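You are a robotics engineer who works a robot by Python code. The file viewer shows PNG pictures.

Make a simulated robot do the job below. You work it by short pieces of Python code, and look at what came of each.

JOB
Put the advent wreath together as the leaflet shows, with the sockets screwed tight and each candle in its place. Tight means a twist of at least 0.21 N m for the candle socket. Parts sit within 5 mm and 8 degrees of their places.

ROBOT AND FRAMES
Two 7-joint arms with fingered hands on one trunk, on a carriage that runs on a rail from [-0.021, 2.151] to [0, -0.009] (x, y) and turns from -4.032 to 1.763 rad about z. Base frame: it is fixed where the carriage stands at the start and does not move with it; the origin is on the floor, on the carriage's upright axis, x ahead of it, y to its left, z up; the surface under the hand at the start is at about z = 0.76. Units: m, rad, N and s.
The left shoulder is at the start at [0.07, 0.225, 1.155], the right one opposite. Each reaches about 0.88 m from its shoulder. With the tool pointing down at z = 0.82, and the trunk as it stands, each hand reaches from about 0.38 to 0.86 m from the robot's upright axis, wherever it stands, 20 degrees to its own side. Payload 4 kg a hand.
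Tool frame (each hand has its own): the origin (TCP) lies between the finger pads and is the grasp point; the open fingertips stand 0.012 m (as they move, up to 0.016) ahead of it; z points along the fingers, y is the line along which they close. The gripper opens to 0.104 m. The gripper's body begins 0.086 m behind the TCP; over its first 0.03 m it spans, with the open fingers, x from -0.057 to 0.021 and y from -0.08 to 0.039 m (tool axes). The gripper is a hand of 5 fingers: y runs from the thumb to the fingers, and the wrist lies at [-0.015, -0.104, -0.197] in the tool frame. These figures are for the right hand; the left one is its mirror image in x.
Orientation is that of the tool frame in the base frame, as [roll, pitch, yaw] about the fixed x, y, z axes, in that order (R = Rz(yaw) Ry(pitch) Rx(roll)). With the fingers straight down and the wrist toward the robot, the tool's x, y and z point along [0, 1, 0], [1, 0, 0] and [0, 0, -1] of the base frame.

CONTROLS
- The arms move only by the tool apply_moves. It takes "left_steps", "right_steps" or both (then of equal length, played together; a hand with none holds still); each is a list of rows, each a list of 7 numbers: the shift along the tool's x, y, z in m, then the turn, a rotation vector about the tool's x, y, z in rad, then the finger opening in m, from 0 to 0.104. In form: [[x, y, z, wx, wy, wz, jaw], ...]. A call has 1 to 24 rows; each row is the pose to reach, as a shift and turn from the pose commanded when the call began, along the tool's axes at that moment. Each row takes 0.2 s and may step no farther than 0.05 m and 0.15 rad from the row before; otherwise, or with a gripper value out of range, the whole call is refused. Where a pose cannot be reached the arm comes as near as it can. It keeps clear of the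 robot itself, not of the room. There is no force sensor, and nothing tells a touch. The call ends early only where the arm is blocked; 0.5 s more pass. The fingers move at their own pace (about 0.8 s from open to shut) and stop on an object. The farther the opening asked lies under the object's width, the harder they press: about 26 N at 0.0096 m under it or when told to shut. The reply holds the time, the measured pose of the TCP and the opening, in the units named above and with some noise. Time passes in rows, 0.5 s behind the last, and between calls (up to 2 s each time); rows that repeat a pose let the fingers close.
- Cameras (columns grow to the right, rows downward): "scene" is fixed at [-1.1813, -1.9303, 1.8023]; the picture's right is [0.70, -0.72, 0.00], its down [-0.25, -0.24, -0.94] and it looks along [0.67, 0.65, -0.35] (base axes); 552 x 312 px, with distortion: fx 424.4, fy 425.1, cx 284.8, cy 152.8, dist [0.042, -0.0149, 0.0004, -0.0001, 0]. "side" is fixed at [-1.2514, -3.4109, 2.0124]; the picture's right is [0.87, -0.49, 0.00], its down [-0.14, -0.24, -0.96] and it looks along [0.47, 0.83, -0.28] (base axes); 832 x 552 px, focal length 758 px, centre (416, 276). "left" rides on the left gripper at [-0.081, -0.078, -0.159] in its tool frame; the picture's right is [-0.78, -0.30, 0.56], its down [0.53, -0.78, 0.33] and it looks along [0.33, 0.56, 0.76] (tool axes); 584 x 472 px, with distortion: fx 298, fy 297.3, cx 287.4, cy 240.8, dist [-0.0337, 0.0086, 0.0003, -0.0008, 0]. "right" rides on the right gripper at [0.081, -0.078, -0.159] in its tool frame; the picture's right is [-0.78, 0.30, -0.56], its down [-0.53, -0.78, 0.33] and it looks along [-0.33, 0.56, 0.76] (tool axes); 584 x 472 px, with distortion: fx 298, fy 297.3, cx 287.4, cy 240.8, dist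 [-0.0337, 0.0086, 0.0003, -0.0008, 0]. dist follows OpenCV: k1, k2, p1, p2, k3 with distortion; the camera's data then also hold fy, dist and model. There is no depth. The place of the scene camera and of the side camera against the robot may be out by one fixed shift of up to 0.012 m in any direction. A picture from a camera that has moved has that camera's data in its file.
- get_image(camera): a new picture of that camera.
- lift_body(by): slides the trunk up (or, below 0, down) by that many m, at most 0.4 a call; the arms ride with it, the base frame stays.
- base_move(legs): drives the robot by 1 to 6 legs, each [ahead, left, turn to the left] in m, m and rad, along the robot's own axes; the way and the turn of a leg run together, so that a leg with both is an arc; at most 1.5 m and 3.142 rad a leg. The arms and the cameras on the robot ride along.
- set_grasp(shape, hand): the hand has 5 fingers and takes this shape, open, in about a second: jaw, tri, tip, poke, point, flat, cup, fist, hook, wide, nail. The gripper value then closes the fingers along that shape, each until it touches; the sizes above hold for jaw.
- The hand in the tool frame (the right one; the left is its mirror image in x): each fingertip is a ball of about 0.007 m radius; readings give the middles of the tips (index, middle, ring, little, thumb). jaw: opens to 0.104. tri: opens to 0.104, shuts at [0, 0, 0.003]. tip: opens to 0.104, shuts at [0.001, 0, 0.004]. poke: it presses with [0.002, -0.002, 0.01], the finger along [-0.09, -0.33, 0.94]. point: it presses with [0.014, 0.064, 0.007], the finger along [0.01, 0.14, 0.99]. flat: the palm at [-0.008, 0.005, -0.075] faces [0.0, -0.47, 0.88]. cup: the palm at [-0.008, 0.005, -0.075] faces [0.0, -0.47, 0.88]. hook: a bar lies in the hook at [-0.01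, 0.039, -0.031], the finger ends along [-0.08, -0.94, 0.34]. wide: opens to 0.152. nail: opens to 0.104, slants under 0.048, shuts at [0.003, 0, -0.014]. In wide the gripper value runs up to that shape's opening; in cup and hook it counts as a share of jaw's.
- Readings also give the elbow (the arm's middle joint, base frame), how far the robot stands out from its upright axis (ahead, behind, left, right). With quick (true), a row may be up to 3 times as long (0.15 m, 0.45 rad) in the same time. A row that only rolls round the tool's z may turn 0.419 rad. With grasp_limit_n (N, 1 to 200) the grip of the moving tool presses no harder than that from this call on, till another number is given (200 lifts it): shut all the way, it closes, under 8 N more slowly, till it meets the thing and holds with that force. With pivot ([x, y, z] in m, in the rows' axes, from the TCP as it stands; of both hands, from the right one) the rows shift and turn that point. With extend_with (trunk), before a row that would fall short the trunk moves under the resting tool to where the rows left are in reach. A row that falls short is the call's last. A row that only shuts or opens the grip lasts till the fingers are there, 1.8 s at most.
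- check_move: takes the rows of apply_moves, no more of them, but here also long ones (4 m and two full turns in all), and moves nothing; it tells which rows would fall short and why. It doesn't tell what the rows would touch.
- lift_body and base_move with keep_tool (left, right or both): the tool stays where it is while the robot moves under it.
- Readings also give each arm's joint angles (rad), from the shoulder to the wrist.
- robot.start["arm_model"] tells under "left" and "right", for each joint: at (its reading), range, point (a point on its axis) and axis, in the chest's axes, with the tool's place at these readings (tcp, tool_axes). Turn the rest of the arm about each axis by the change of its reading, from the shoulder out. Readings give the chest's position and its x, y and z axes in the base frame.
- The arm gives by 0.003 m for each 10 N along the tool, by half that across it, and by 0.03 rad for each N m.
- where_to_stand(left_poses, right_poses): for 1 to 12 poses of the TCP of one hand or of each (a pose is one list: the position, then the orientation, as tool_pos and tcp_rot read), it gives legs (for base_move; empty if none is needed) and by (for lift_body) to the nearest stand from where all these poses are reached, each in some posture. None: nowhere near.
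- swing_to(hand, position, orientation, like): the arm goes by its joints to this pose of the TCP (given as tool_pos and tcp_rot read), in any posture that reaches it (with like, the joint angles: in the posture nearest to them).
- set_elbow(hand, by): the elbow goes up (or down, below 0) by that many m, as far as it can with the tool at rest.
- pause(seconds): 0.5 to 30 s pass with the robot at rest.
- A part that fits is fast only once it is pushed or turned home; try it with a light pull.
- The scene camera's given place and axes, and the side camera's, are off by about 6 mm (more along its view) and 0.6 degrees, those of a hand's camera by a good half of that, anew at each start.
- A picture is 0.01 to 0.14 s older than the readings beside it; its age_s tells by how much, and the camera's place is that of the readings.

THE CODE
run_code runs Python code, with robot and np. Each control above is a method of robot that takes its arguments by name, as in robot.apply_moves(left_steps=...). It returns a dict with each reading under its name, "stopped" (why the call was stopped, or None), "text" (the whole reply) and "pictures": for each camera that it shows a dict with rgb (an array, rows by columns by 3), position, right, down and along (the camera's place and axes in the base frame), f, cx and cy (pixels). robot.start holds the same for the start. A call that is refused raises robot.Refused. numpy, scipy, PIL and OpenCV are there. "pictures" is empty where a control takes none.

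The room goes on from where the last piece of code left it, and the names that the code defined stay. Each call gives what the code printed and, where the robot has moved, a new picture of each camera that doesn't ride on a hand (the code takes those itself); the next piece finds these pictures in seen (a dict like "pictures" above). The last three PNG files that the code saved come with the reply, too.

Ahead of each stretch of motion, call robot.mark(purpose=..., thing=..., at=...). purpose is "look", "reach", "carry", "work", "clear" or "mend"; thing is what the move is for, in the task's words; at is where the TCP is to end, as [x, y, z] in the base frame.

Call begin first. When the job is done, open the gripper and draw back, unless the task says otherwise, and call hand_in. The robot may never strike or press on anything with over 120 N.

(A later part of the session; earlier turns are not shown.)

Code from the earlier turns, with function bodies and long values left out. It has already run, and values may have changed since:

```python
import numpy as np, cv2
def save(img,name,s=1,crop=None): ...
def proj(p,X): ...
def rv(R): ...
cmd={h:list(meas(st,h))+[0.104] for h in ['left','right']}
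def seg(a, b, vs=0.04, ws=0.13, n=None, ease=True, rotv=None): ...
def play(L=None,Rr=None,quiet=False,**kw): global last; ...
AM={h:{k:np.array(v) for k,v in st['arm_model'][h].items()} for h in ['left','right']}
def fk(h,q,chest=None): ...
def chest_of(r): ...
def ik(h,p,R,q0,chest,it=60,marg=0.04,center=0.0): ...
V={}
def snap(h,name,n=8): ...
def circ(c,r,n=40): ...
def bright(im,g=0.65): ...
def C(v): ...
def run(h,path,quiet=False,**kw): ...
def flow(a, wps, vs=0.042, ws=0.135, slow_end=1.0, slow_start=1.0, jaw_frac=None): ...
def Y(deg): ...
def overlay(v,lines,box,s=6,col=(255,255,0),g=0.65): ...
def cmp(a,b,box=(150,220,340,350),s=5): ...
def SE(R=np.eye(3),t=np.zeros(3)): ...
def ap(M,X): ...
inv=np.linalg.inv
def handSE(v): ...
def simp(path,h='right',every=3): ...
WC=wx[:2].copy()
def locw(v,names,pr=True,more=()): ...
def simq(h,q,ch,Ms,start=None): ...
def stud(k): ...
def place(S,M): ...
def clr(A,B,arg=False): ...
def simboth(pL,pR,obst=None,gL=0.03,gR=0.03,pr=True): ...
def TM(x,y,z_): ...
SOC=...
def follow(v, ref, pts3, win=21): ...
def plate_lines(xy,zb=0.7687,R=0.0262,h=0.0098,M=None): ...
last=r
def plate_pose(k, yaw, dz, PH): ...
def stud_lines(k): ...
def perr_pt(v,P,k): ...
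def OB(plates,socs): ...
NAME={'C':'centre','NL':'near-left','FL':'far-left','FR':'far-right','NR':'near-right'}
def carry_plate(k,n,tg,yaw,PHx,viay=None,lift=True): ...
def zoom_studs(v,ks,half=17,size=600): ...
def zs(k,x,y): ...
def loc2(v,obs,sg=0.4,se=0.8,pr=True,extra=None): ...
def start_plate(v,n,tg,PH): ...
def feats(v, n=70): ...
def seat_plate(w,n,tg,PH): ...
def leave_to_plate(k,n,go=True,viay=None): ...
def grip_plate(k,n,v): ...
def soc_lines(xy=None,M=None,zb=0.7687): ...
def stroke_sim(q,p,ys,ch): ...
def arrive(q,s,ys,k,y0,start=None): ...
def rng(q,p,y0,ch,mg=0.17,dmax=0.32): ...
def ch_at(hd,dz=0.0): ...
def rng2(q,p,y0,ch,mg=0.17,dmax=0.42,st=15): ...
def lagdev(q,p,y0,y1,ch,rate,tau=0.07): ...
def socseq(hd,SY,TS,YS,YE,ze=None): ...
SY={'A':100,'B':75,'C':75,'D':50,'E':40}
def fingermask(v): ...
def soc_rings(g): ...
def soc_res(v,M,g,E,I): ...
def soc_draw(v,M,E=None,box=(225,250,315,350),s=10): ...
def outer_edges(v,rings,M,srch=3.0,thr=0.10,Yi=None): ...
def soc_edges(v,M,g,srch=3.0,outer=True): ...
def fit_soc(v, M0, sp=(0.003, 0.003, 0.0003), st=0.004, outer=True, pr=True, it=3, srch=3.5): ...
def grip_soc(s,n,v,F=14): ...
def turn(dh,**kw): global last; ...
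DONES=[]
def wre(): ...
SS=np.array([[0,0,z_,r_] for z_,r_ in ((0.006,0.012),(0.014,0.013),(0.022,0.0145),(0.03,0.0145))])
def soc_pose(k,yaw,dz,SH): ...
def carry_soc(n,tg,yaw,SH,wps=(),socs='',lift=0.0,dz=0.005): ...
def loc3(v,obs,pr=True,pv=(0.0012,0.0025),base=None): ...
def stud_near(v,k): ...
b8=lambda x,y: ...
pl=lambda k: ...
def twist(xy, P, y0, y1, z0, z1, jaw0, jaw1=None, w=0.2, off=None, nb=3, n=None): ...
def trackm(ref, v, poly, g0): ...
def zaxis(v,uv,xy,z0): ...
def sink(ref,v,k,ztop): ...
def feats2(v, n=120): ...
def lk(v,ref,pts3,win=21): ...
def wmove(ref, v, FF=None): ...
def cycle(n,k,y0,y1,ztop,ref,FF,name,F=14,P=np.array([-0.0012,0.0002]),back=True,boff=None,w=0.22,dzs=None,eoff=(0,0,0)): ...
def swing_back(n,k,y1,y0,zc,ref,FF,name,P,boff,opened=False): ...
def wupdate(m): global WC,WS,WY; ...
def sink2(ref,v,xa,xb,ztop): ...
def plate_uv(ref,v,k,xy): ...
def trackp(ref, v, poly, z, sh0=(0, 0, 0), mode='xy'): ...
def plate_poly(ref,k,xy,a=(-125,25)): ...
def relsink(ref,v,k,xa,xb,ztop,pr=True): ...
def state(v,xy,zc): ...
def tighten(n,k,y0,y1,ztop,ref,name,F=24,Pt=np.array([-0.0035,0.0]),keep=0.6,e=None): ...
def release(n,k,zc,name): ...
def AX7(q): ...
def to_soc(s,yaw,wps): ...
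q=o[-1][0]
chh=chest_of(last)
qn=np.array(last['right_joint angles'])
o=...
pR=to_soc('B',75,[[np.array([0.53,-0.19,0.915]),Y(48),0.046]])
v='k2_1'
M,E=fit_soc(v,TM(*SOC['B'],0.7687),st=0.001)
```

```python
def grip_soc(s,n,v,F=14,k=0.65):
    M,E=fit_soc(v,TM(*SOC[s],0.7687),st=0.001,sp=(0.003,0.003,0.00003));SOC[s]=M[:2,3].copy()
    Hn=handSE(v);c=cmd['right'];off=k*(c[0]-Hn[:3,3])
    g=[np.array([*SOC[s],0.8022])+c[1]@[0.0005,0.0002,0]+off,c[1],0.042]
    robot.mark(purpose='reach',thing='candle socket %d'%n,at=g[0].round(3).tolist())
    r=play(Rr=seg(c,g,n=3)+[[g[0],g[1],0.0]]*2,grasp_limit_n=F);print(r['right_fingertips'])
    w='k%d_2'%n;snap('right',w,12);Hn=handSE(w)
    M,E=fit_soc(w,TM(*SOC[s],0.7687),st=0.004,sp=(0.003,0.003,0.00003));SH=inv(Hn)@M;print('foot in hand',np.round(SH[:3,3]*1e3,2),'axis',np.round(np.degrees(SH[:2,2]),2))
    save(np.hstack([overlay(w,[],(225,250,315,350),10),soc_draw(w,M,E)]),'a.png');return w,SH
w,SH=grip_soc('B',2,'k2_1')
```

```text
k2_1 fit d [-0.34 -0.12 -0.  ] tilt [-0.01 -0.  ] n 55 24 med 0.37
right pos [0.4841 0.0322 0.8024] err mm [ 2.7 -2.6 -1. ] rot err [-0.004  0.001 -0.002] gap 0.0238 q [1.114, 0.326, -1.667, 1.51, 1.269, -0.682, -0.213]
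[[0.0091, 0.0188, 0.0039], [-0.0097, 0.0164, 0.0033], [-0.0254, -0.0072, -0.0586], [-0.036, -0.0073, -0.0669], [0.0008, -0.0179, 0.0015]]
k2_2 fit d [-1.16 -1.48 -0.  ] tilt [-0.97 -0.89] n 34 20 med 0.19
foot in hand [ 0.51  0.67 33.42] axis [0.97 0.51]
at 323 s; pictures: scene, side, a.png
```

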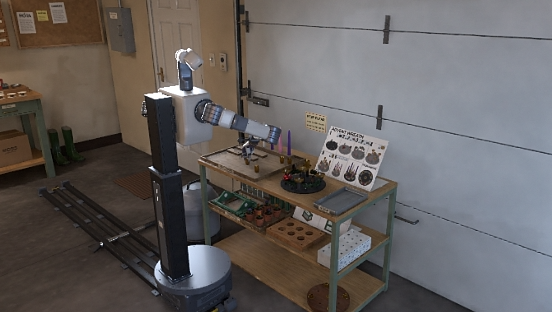

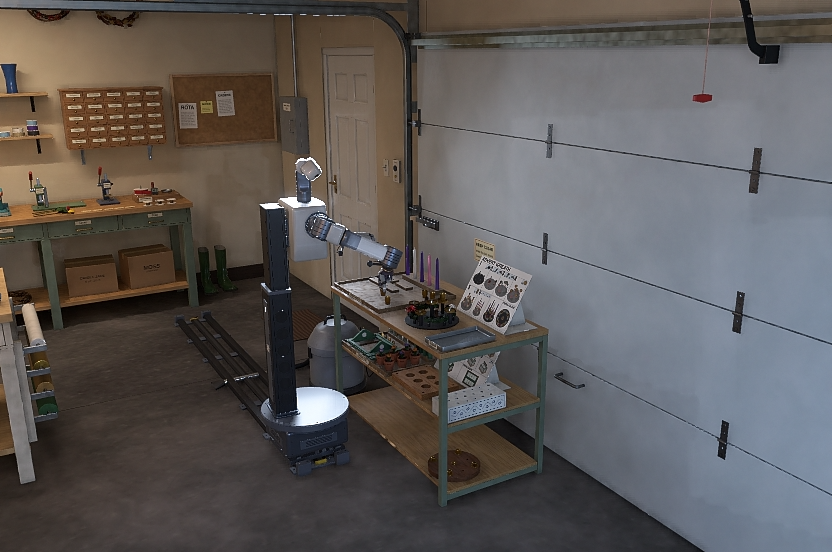

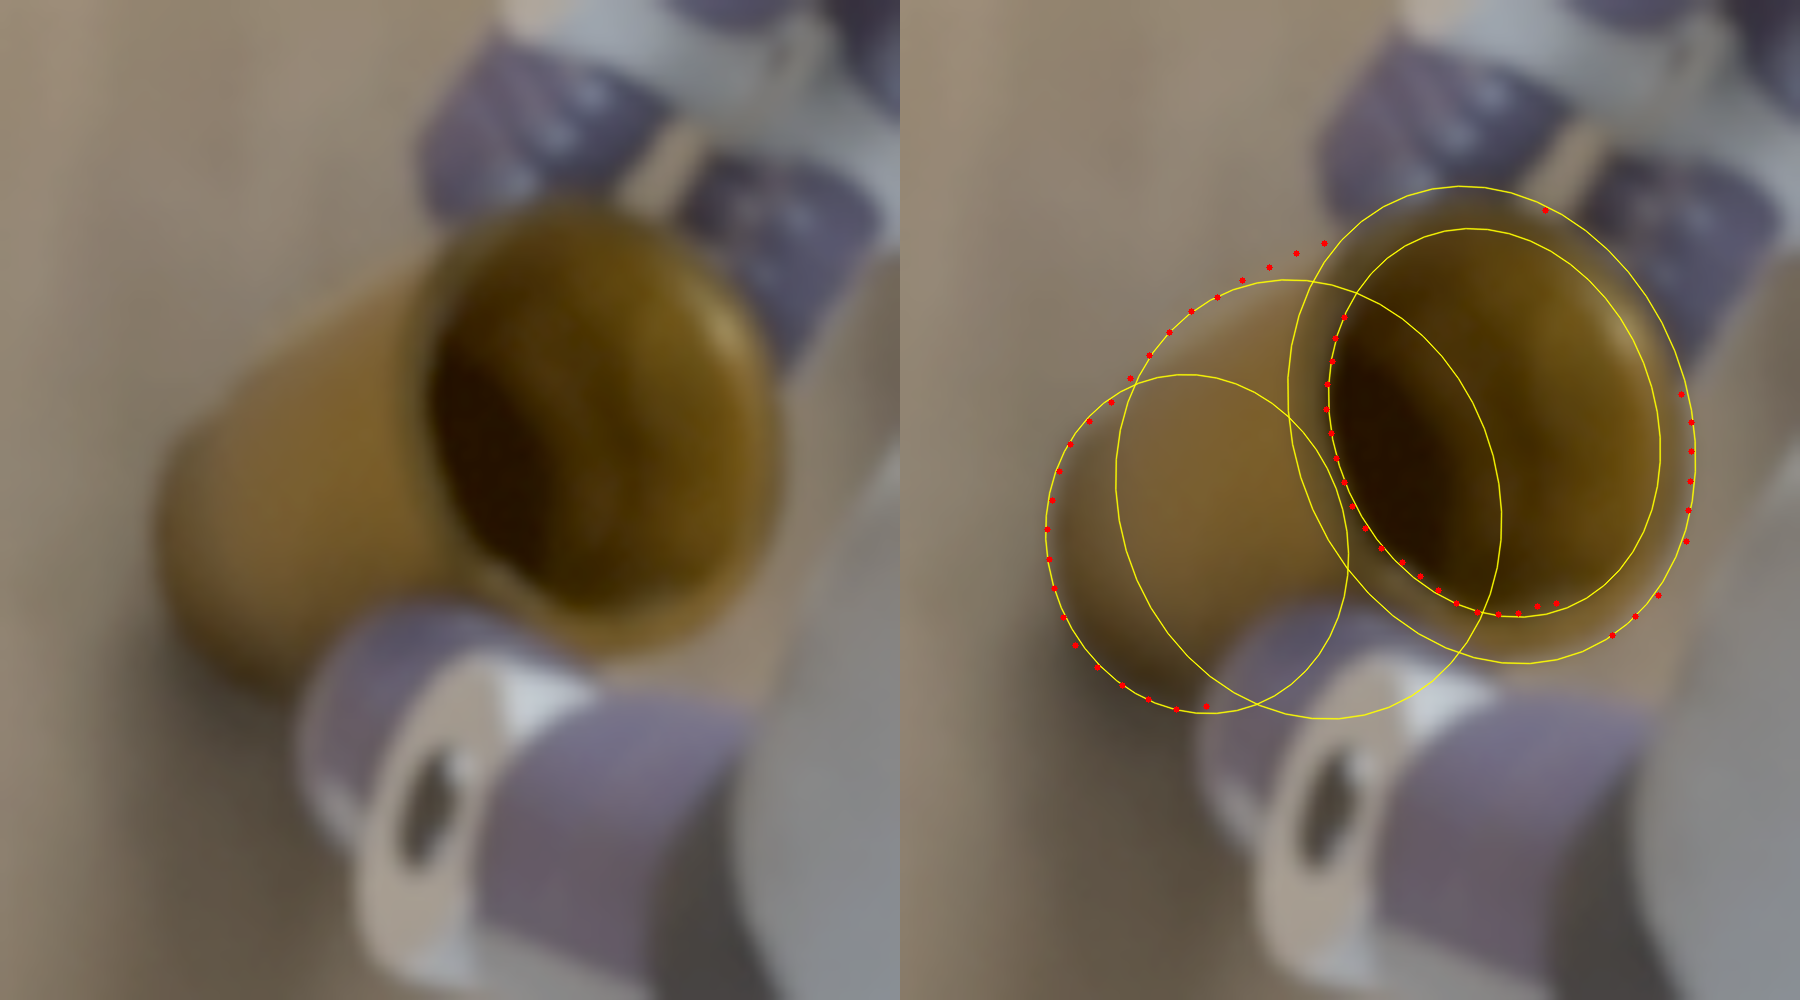

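```python
def carry_soc(n,tg,yaw,SH,wps=(),socs='',lift=0.0,dz=0.007,eo=(0.0025,-0.0025,0)):
    c=cmd['right'];h1=soc_pose(tg,yaw,dz,SH);h1[0]=h1[0]-np.array(eo);h0=[h1[0]+[0,0.004,0.028],h1[1],0.0];h05=[h1[0]+[0,0,0.006],h1[1],0.0]
    u1=[c[0]+[0,0,0.012],c[1],0.0];pre=seg(c,u1,n=2,ease=False);wps=[[c[0]+[0,-0.004,lift],c[1],0.0]]+list(wps);c=u1
    pR=pre+flow(c,list(wps)+[h0,h05],vs=0.04)+seg(h05,h1,n=2,ease=False)
    ob=OB([],socs);o=simboth(None,pR,ob);cl=[round(clr(place(SS,SE(s[1],s[0])@SH),ob),3) for s in pR];print(np.array(cl))
    assert o[:,2].min()>0.003 and min(cl[3:-3])>0.003 and o[:,4].max()<0.002
    robot.mark(purpose='carry',thing='candle socket %d to the %s post'%(n,NAME[tg]),at=(h1[0]+[0,0,-0.012]).round(3).tolist())
    r=run('right',pR);v='k%d_5'%n;snap('right',v,14);print(r['right_fingertips'],r['right_elbow']);perr_pt(v,SH[:3,3],tg)
    save(overlay(v,sum([stud_lines(j) for j in NAME],[])+[circ([*WC,0.766],0.1327,80)],(0,0,584,472),2),'a.png')
    save(np.hstack([overlay(v,[],(205,250,315,360),8),overlay(v,soc_lines(M=handSE(v)@SH)+stud_lines(tg)+plate_lines(stud(tg)[:2],stud(tg)[2]-0.0145,R=0.0266,h=0.008)[:1],(205,250,315,360),8)]),'b.png');return v
v=carry_soc(2,'NL',100,SH,[[np.array([0.49,-0.17,0.905]),Y(88),0.0]],'CDE',lift=0.06)
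```

```text
rows 17 arm-arm 0.215 (row 2) obst L 0.128 R 0.031 (row 16) ik err [0.0001 0.0001] marg [0.48 0.73] 
 qL [-0.22  1.21 -0.17  2.03 -0.17 -0.35 -0.04] qR [ 1.16  1.02 -1.45  1.47  2.05 -1.25 -1.56] elbows [0.11 0.53 1.11] [ 0.2  -0.52  1.16]
[0.12  0.12  0.12  0.116 0.095 0.07  0.056 0.058 0.075 0.078 0.082 0.052 0.034 0.017 0.006 0.003 0.   ]
right pos [ 0.4683 -0.3317  0.8827] err mm [ 3.2 -2.6  1.3] rot err [ 0.001 -0.004 -0.001] gap 0.0217 q [1.131, 1.007, -1.401, 1.457, 2.03, -1.274, -1.567]
[[0.0092, 0.0185, 0.0047], [-0.0085, 0.0168, 0.0026], [-0.0249, -0.0037, -0.0648], [-0.0366, -0.0055, -0.0697], [0.0006, -0.0181, 0.0032]] [0.2055, -0.5225, 1.158]
k2_5 offset from stud top (mm) [ 1.86 -1.56  7.31] tilt [0.27 0.21]
at 327 s; pictures: scene, side, a.png, b.png
```

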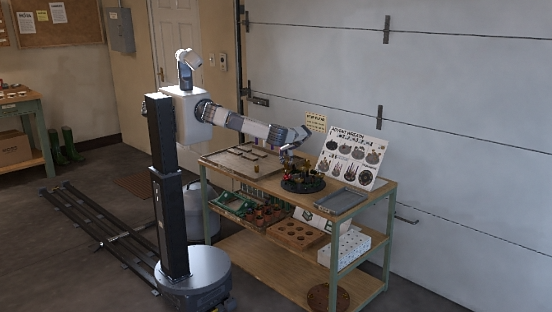

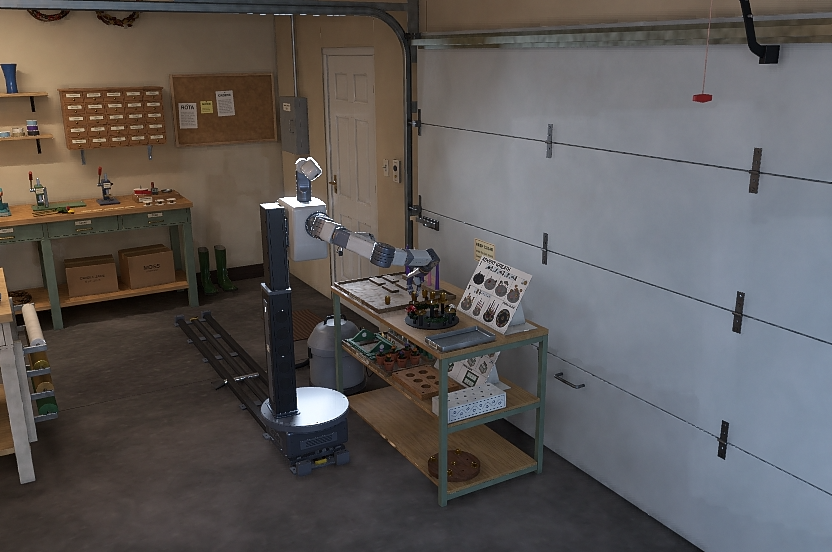

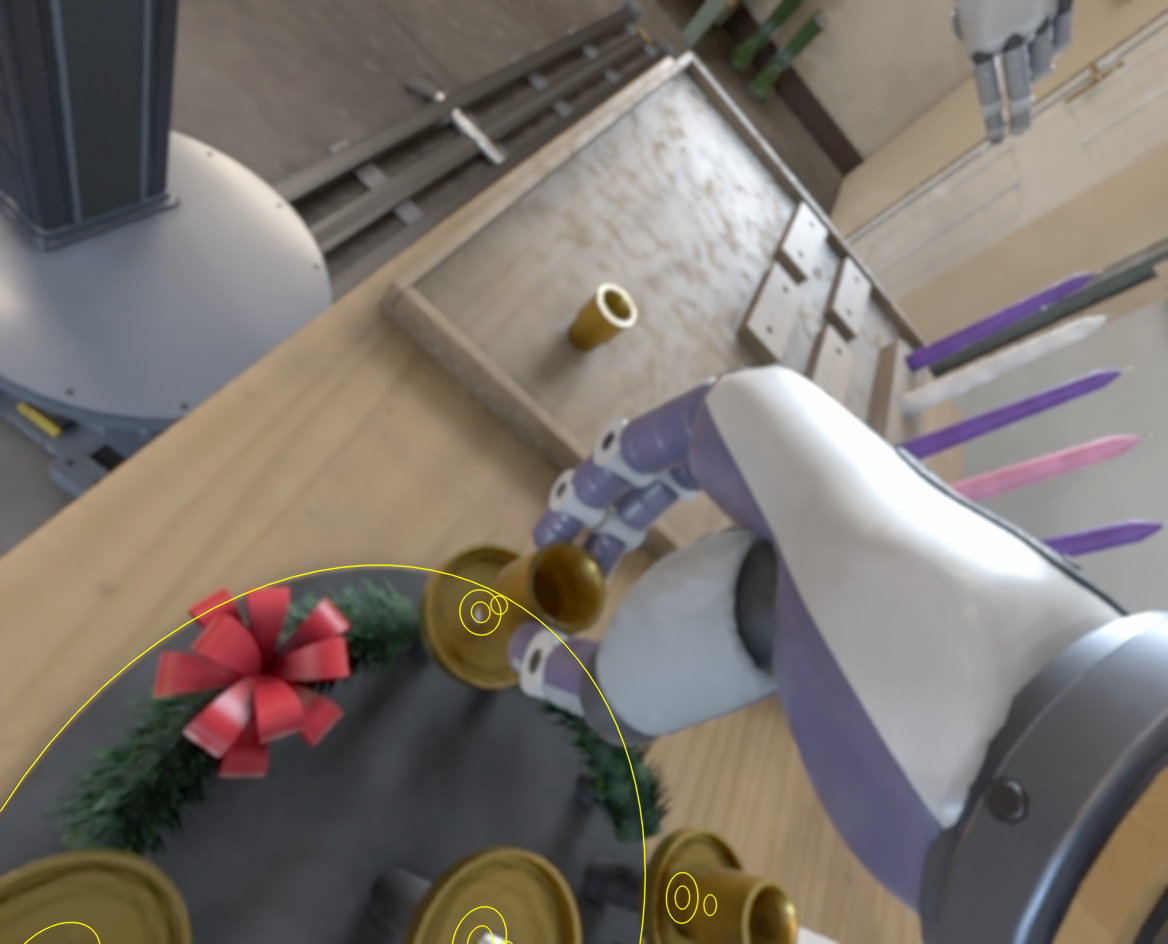

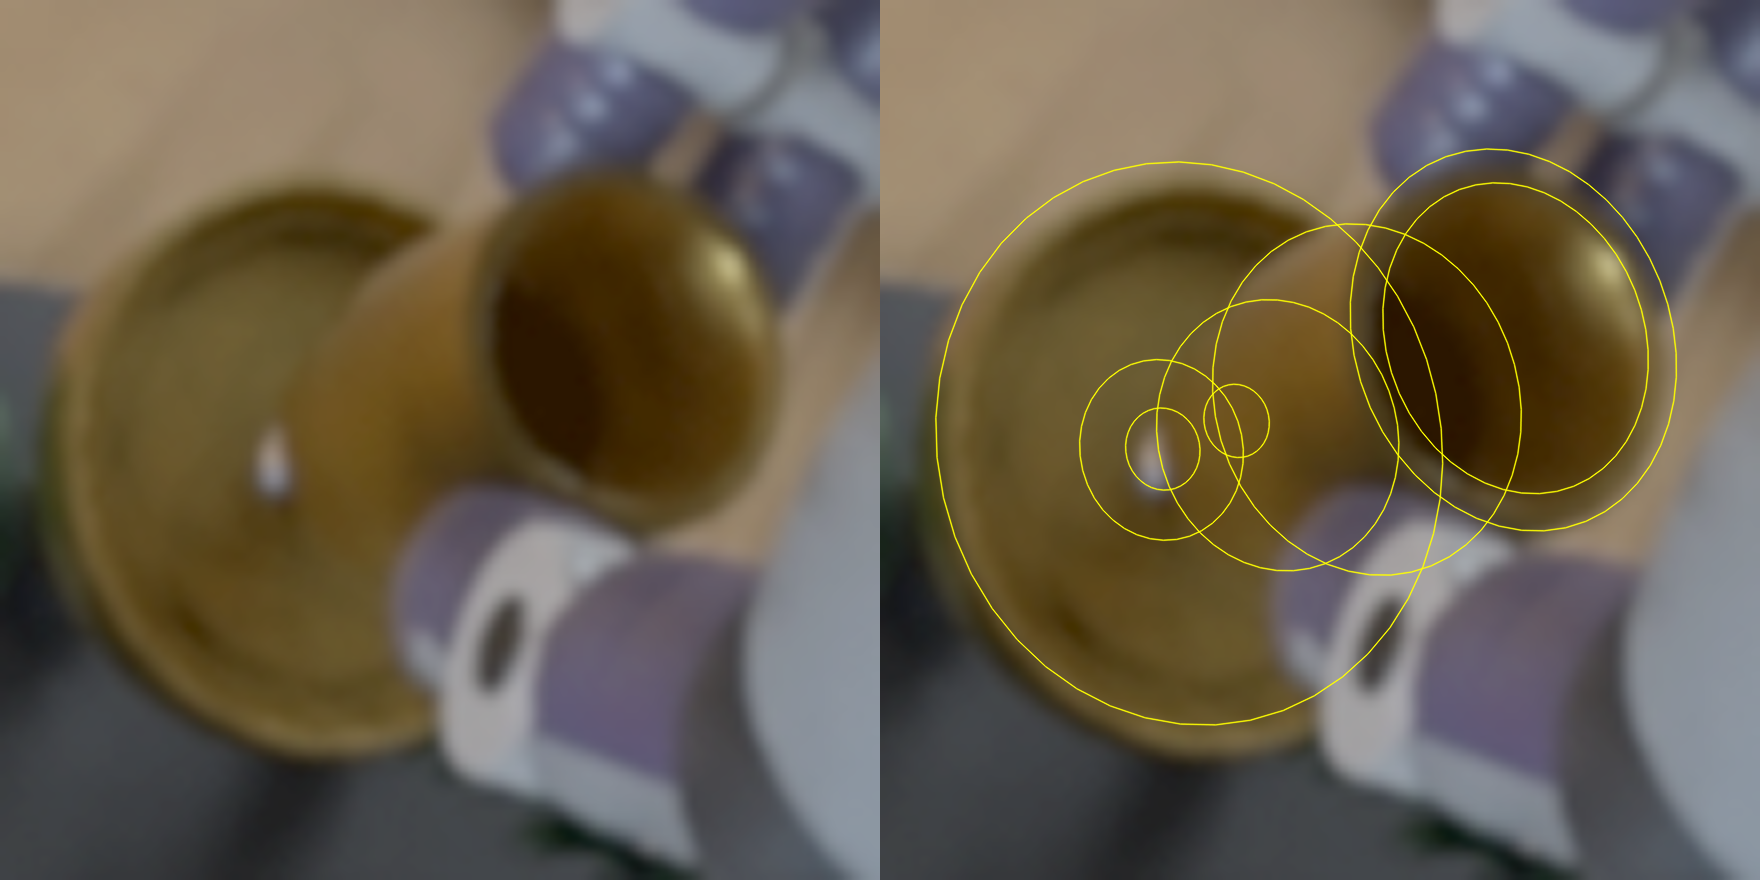

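```python
locw(v,[]);perr_pt(v,SH[:3,3],'NL')
def plates_ov(): return sum([plate_lines(stud(j)[:2],stud(j)[2]-0.0145,R=0.0266,h=0.008)[:1] for j in NAME],[])
def socs_ov(): return sum([soc_lines(M=TM(*stud(j)[:2],stud(j)[2]-0.0099))[2:] for j in DONES],[])
save(overlay(v,plates_ov()+socs_ov()+sum([stud_lines(j)[:1] for j in NAME],[])+[circ([*WC,0.766],0.1327,80)],(0,250,420,472),4),'a.png')
M,E=fit_soc(v,handSE(v)@SH,sp=(0.001,0.001,0.0001),st=0.004);S_=inv(handSE(v))@M;print(S_[:3,3]*1e3,(M[:3,3]-stud('NL'))*1e3)
save(np.hstack([soc_draw(v,M,E,(205,250,315,360),8),overlay(v,soc_lines(M=M)+stud_lines('NL')+plates_ov(),(205,250,315,360),8)]),'b.png')
```

```text
k2_5 dv [ 0.21 -1.4  -0.87  0.74  0.77 -0.19] res [] edge 16 0.12
k2_5 offset from stud top (mm) [ 0.92 -0.86  8.66] tilt [0.29 0.27]
k2_5 fit d [-0.57 -0.37 -0.02] tilt [-0.06 -1.36] n 19 16 med 0.37
[ 0.2754  0.3278 33.4207] [ 1.208  -1.1583  8.6555]
at 327 s; pictures: a.png, b.png
```

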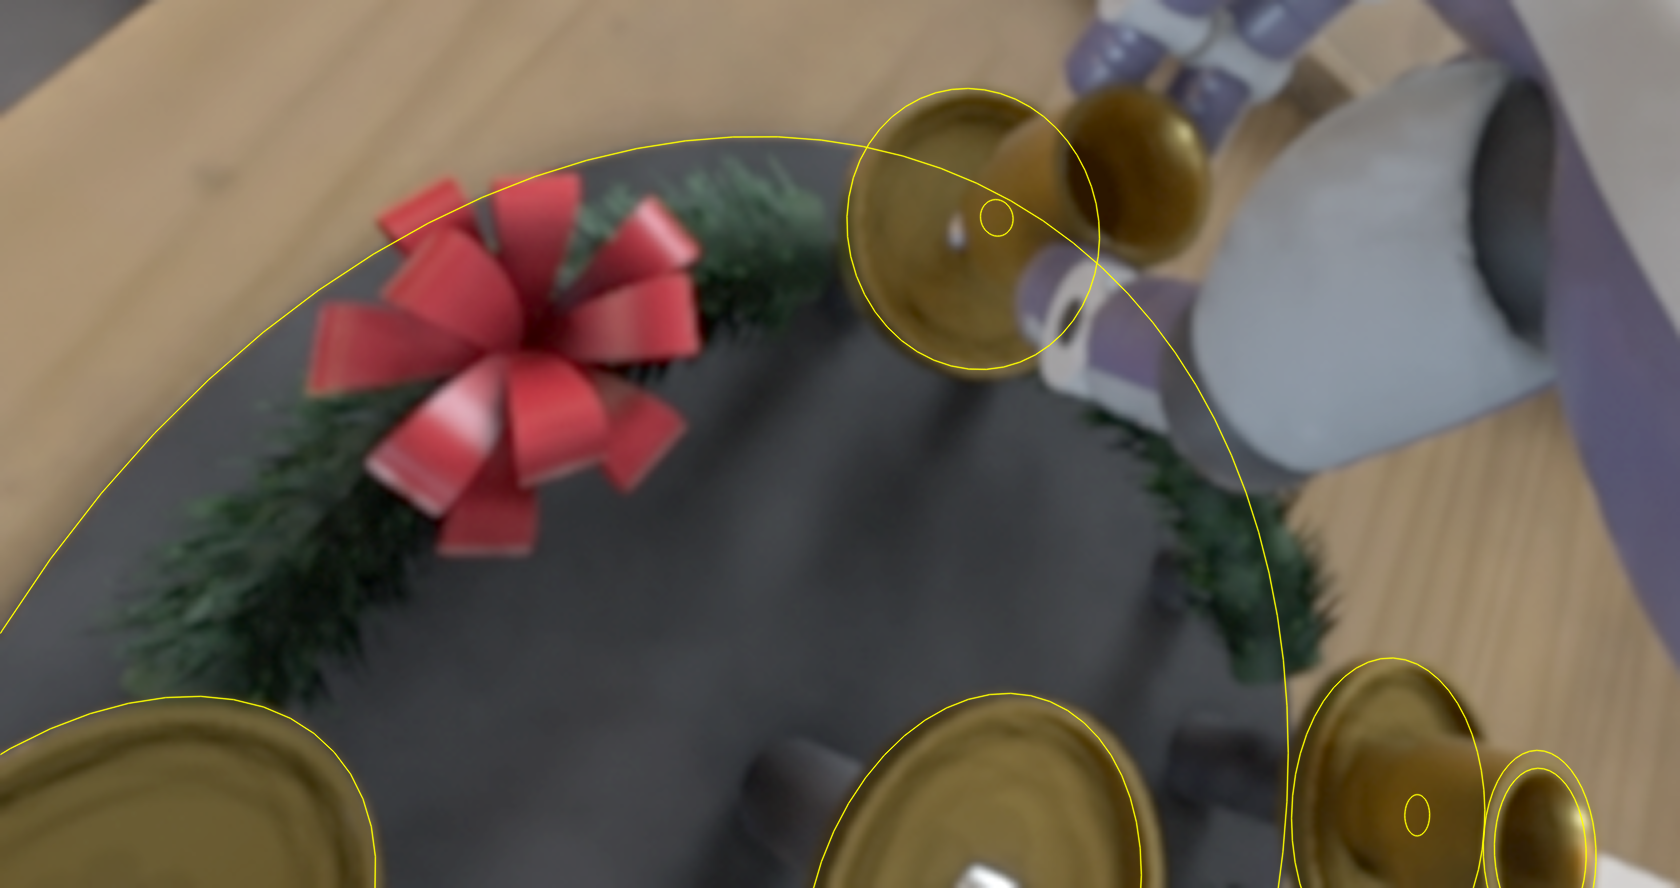

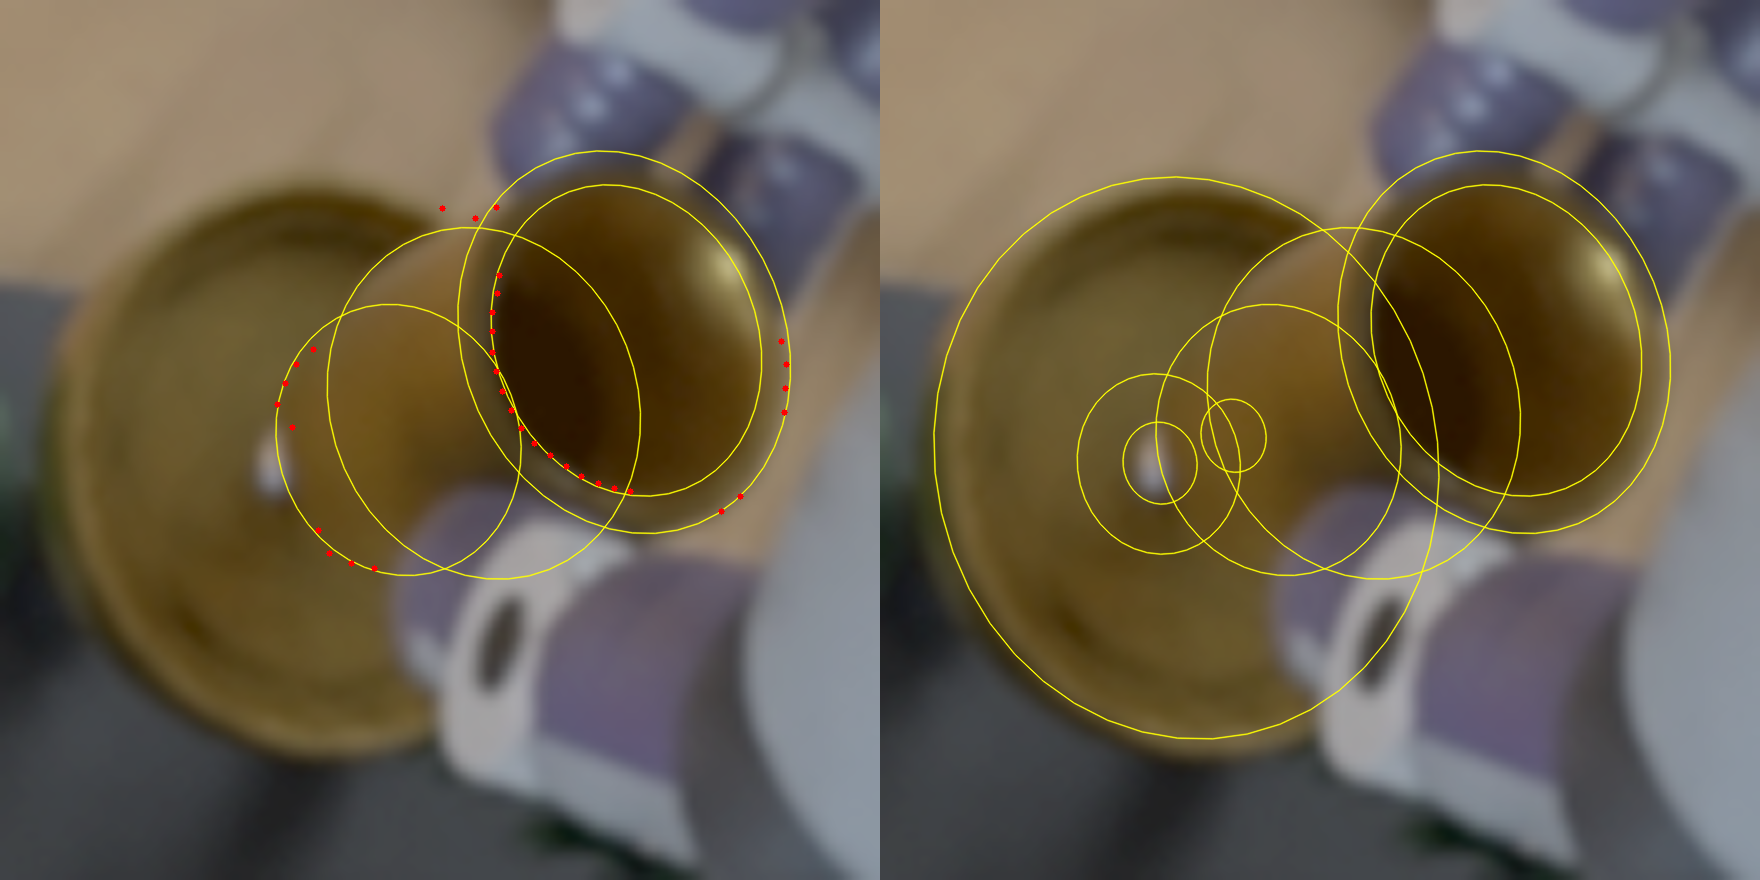

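```python
p=C(v);obs=[]
for X,d in ((stud('NL')-[0,0,0.01],(0.7,1.4)),(np.r_[stud('FL')[:2],0.8711],(1.2,0.5)),(stud('C')-[0,0,0.0065],(2.0,0))):
    obs.append((X,proj(p,X)[0]+d))
loc2(v,obs,sg=0.5);e=perr_pt(v,S_[:3,3],'NL');print(np.round((handSE(v)[:3,3]-cmd['right'][0])*1e3,2))
Fv=sum(feats2(v),[])
c=cmd['right'];g1=[c[0]+[-e[0],-e[1],-e[2]+0.002],c[1],0.0];g2=[g1[0]+[0,0,-0.0045],c[1],0.0]
robot.mark(purpose='carry',thing='candle socket 2 onto the near-left stud',at=(stud('NL')+[0,0,0.0275]).round(3).tolist())
r=play(Rr=seg(c,g1,n=2,ease=False)+seg(g1,g2,n=2,ease=False))
w='k2_6';snap('right',w,12);follow(w,v,Fv);perr_pt(w,S_[:3,3],'NL');print(r['right_fingertips'])
save(cmp(v,w,(205,230,335,360),6),'c.png')
```

```text
k2_5 dv [-0.8  -1.23 -0.56  1.29  2.07 -1.14] res px [ 0.1 -1.4 -0.2 -0.2 -0.9  0.4] edges [ 2.2  2.4 -0.1 -0.1 -0.   0.  -0.   0.1 -0.1  0.1 -0.2  0.1  0.  -0.1 -0.1 -0.3]
k2_5 offset from stud top (mm) [ 0.85 -1.27  7.97] tilt [0.36 0.32]
[ 2.85 -3.66  0.97]
right pos [ 0.4671 -0.3309  0.8729] err mm [ 2.9 -3.1  1.9] rot err [ 0.001 -0.004 -0.001] gap 0.0217 q [1.134, 1.004, -1.436, 1.449, 2.039, -1.246, -1.583]
k2_6 n 61 d [ 0.76  1.32  0.41 -0.87  1.23  1.63] med res 0.2
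k2_6 offset from stud top (mm) [-0.62 -0.14 -0.86] tilt [0.32 0.29]
[[0.0092, 0.0185, 0.0047], [-0.0085, 0.0168, 0.0026], [-0.0249, -0.0037, -0.0648], [-0.0366, -0.0055, -0.0697], [0.0006, -0.0181, 0.0032]]
at 328 s; pictures: scene, side, c.png
```

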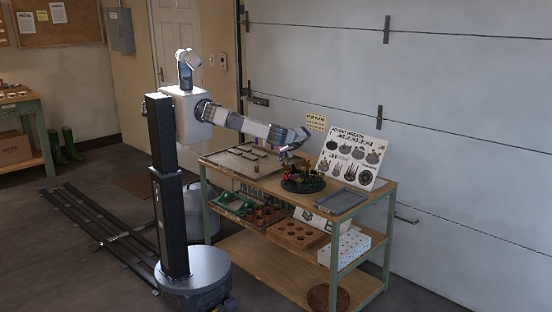

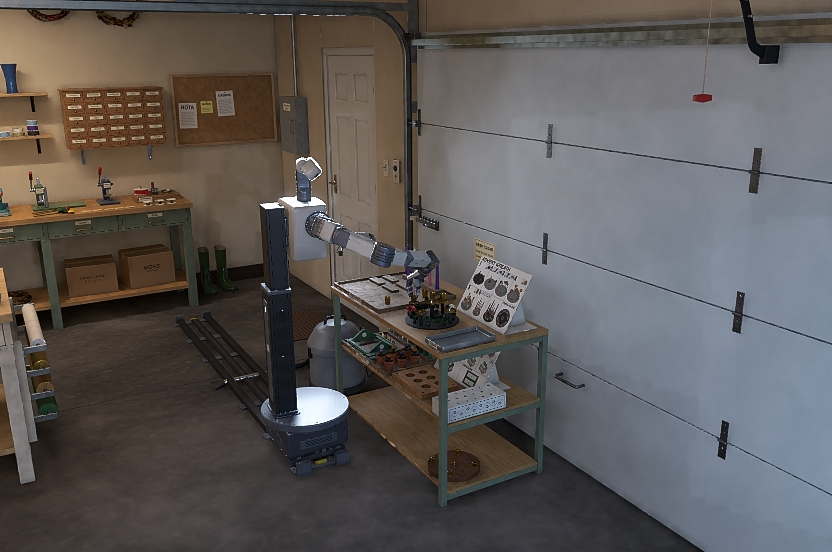

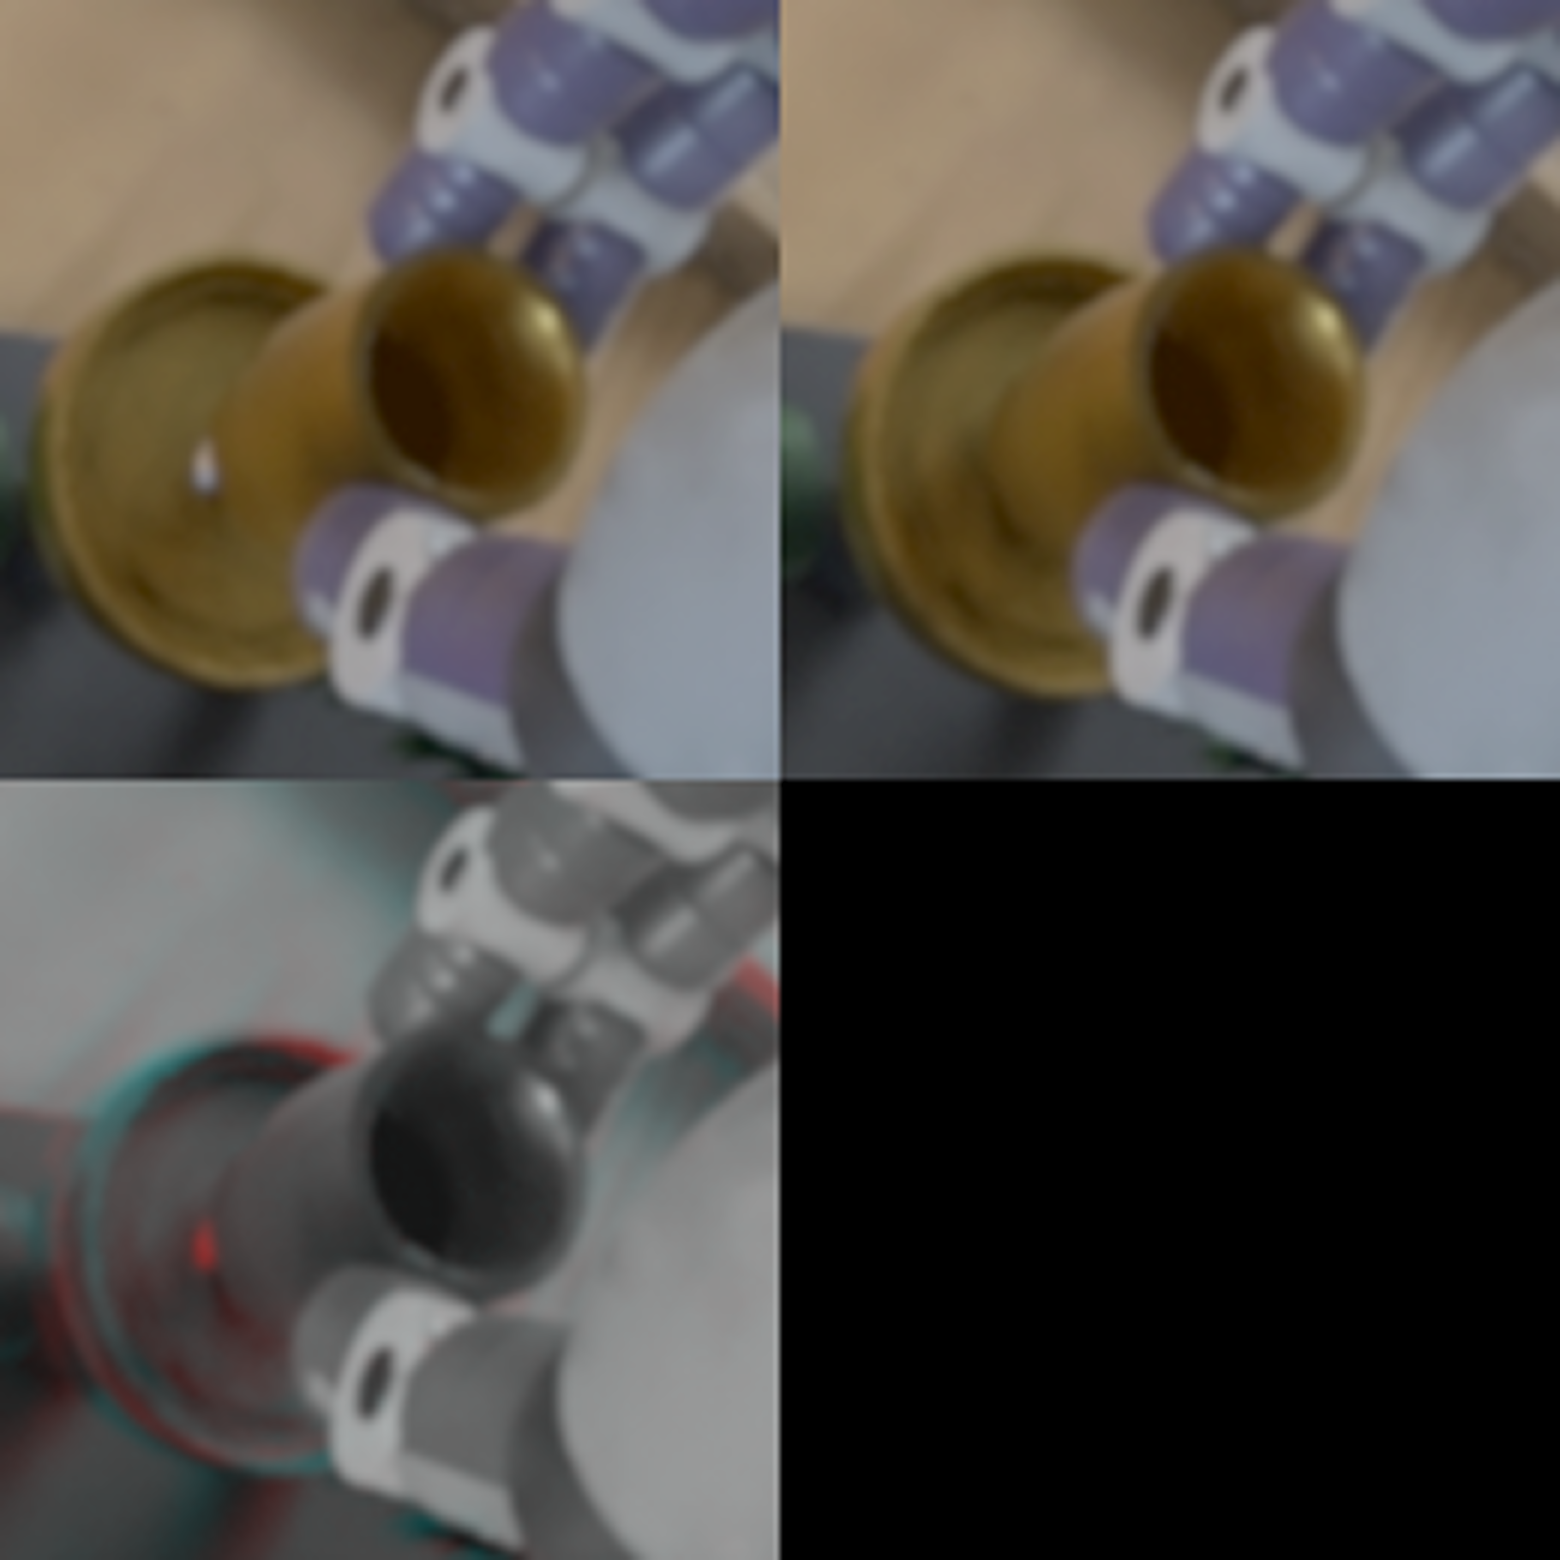

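```python
v='k2_6';c=cmd['right'];g1=[c[0]+[0.0007,-0.0005,-0.0015],c[1],0.0];g2=[g1[0]+[0,0,-0.0065],c[1],0.0]
r=play(Rr=[g1]+seg(g1,g2,n=3,ease=False))
w='k2_7';snap('right',w,12);follow(w,v,Fv);perr_pt(w,S_[:3,3],'NL');print(r['right_fingertips'],np.round((handSE(w)[:3,3]-cmd['right'][0])*1e3,2))
save(cmp(v,w,(205,230,335,360),6),'c.png')
```

```text
right pos [ 0.4691 -0.3306  0.8687] err mm [ 4.2 -2.3  5.7] rot err [ 0.005 -0.006  0.   ] gap 0.0213 q [1.124, 0.997, -1.433, 1.433, 2.04, -1.244, -1.597]
k2_7 n 61 d [-0.09 -0.67 -0.24  1.83  0.55 -0.5 ] med res 0.17
k2_7 offset from stud top (mm) [ 0.17 -0.65 -5.28] tilt [0.42 0.42]
[[0.0092, 0.0185, 0.0047], [-0.0085, 0.0168, 0.0026], [-0.0249, -0.0037, -0.0648], [-0.0366, -0.0055, -0.0697], [0.0001, -0.0195, 0.0032]] [ 2.28 -3.87  6.19]
at 329 s; pictures: scene, side, c.png
```

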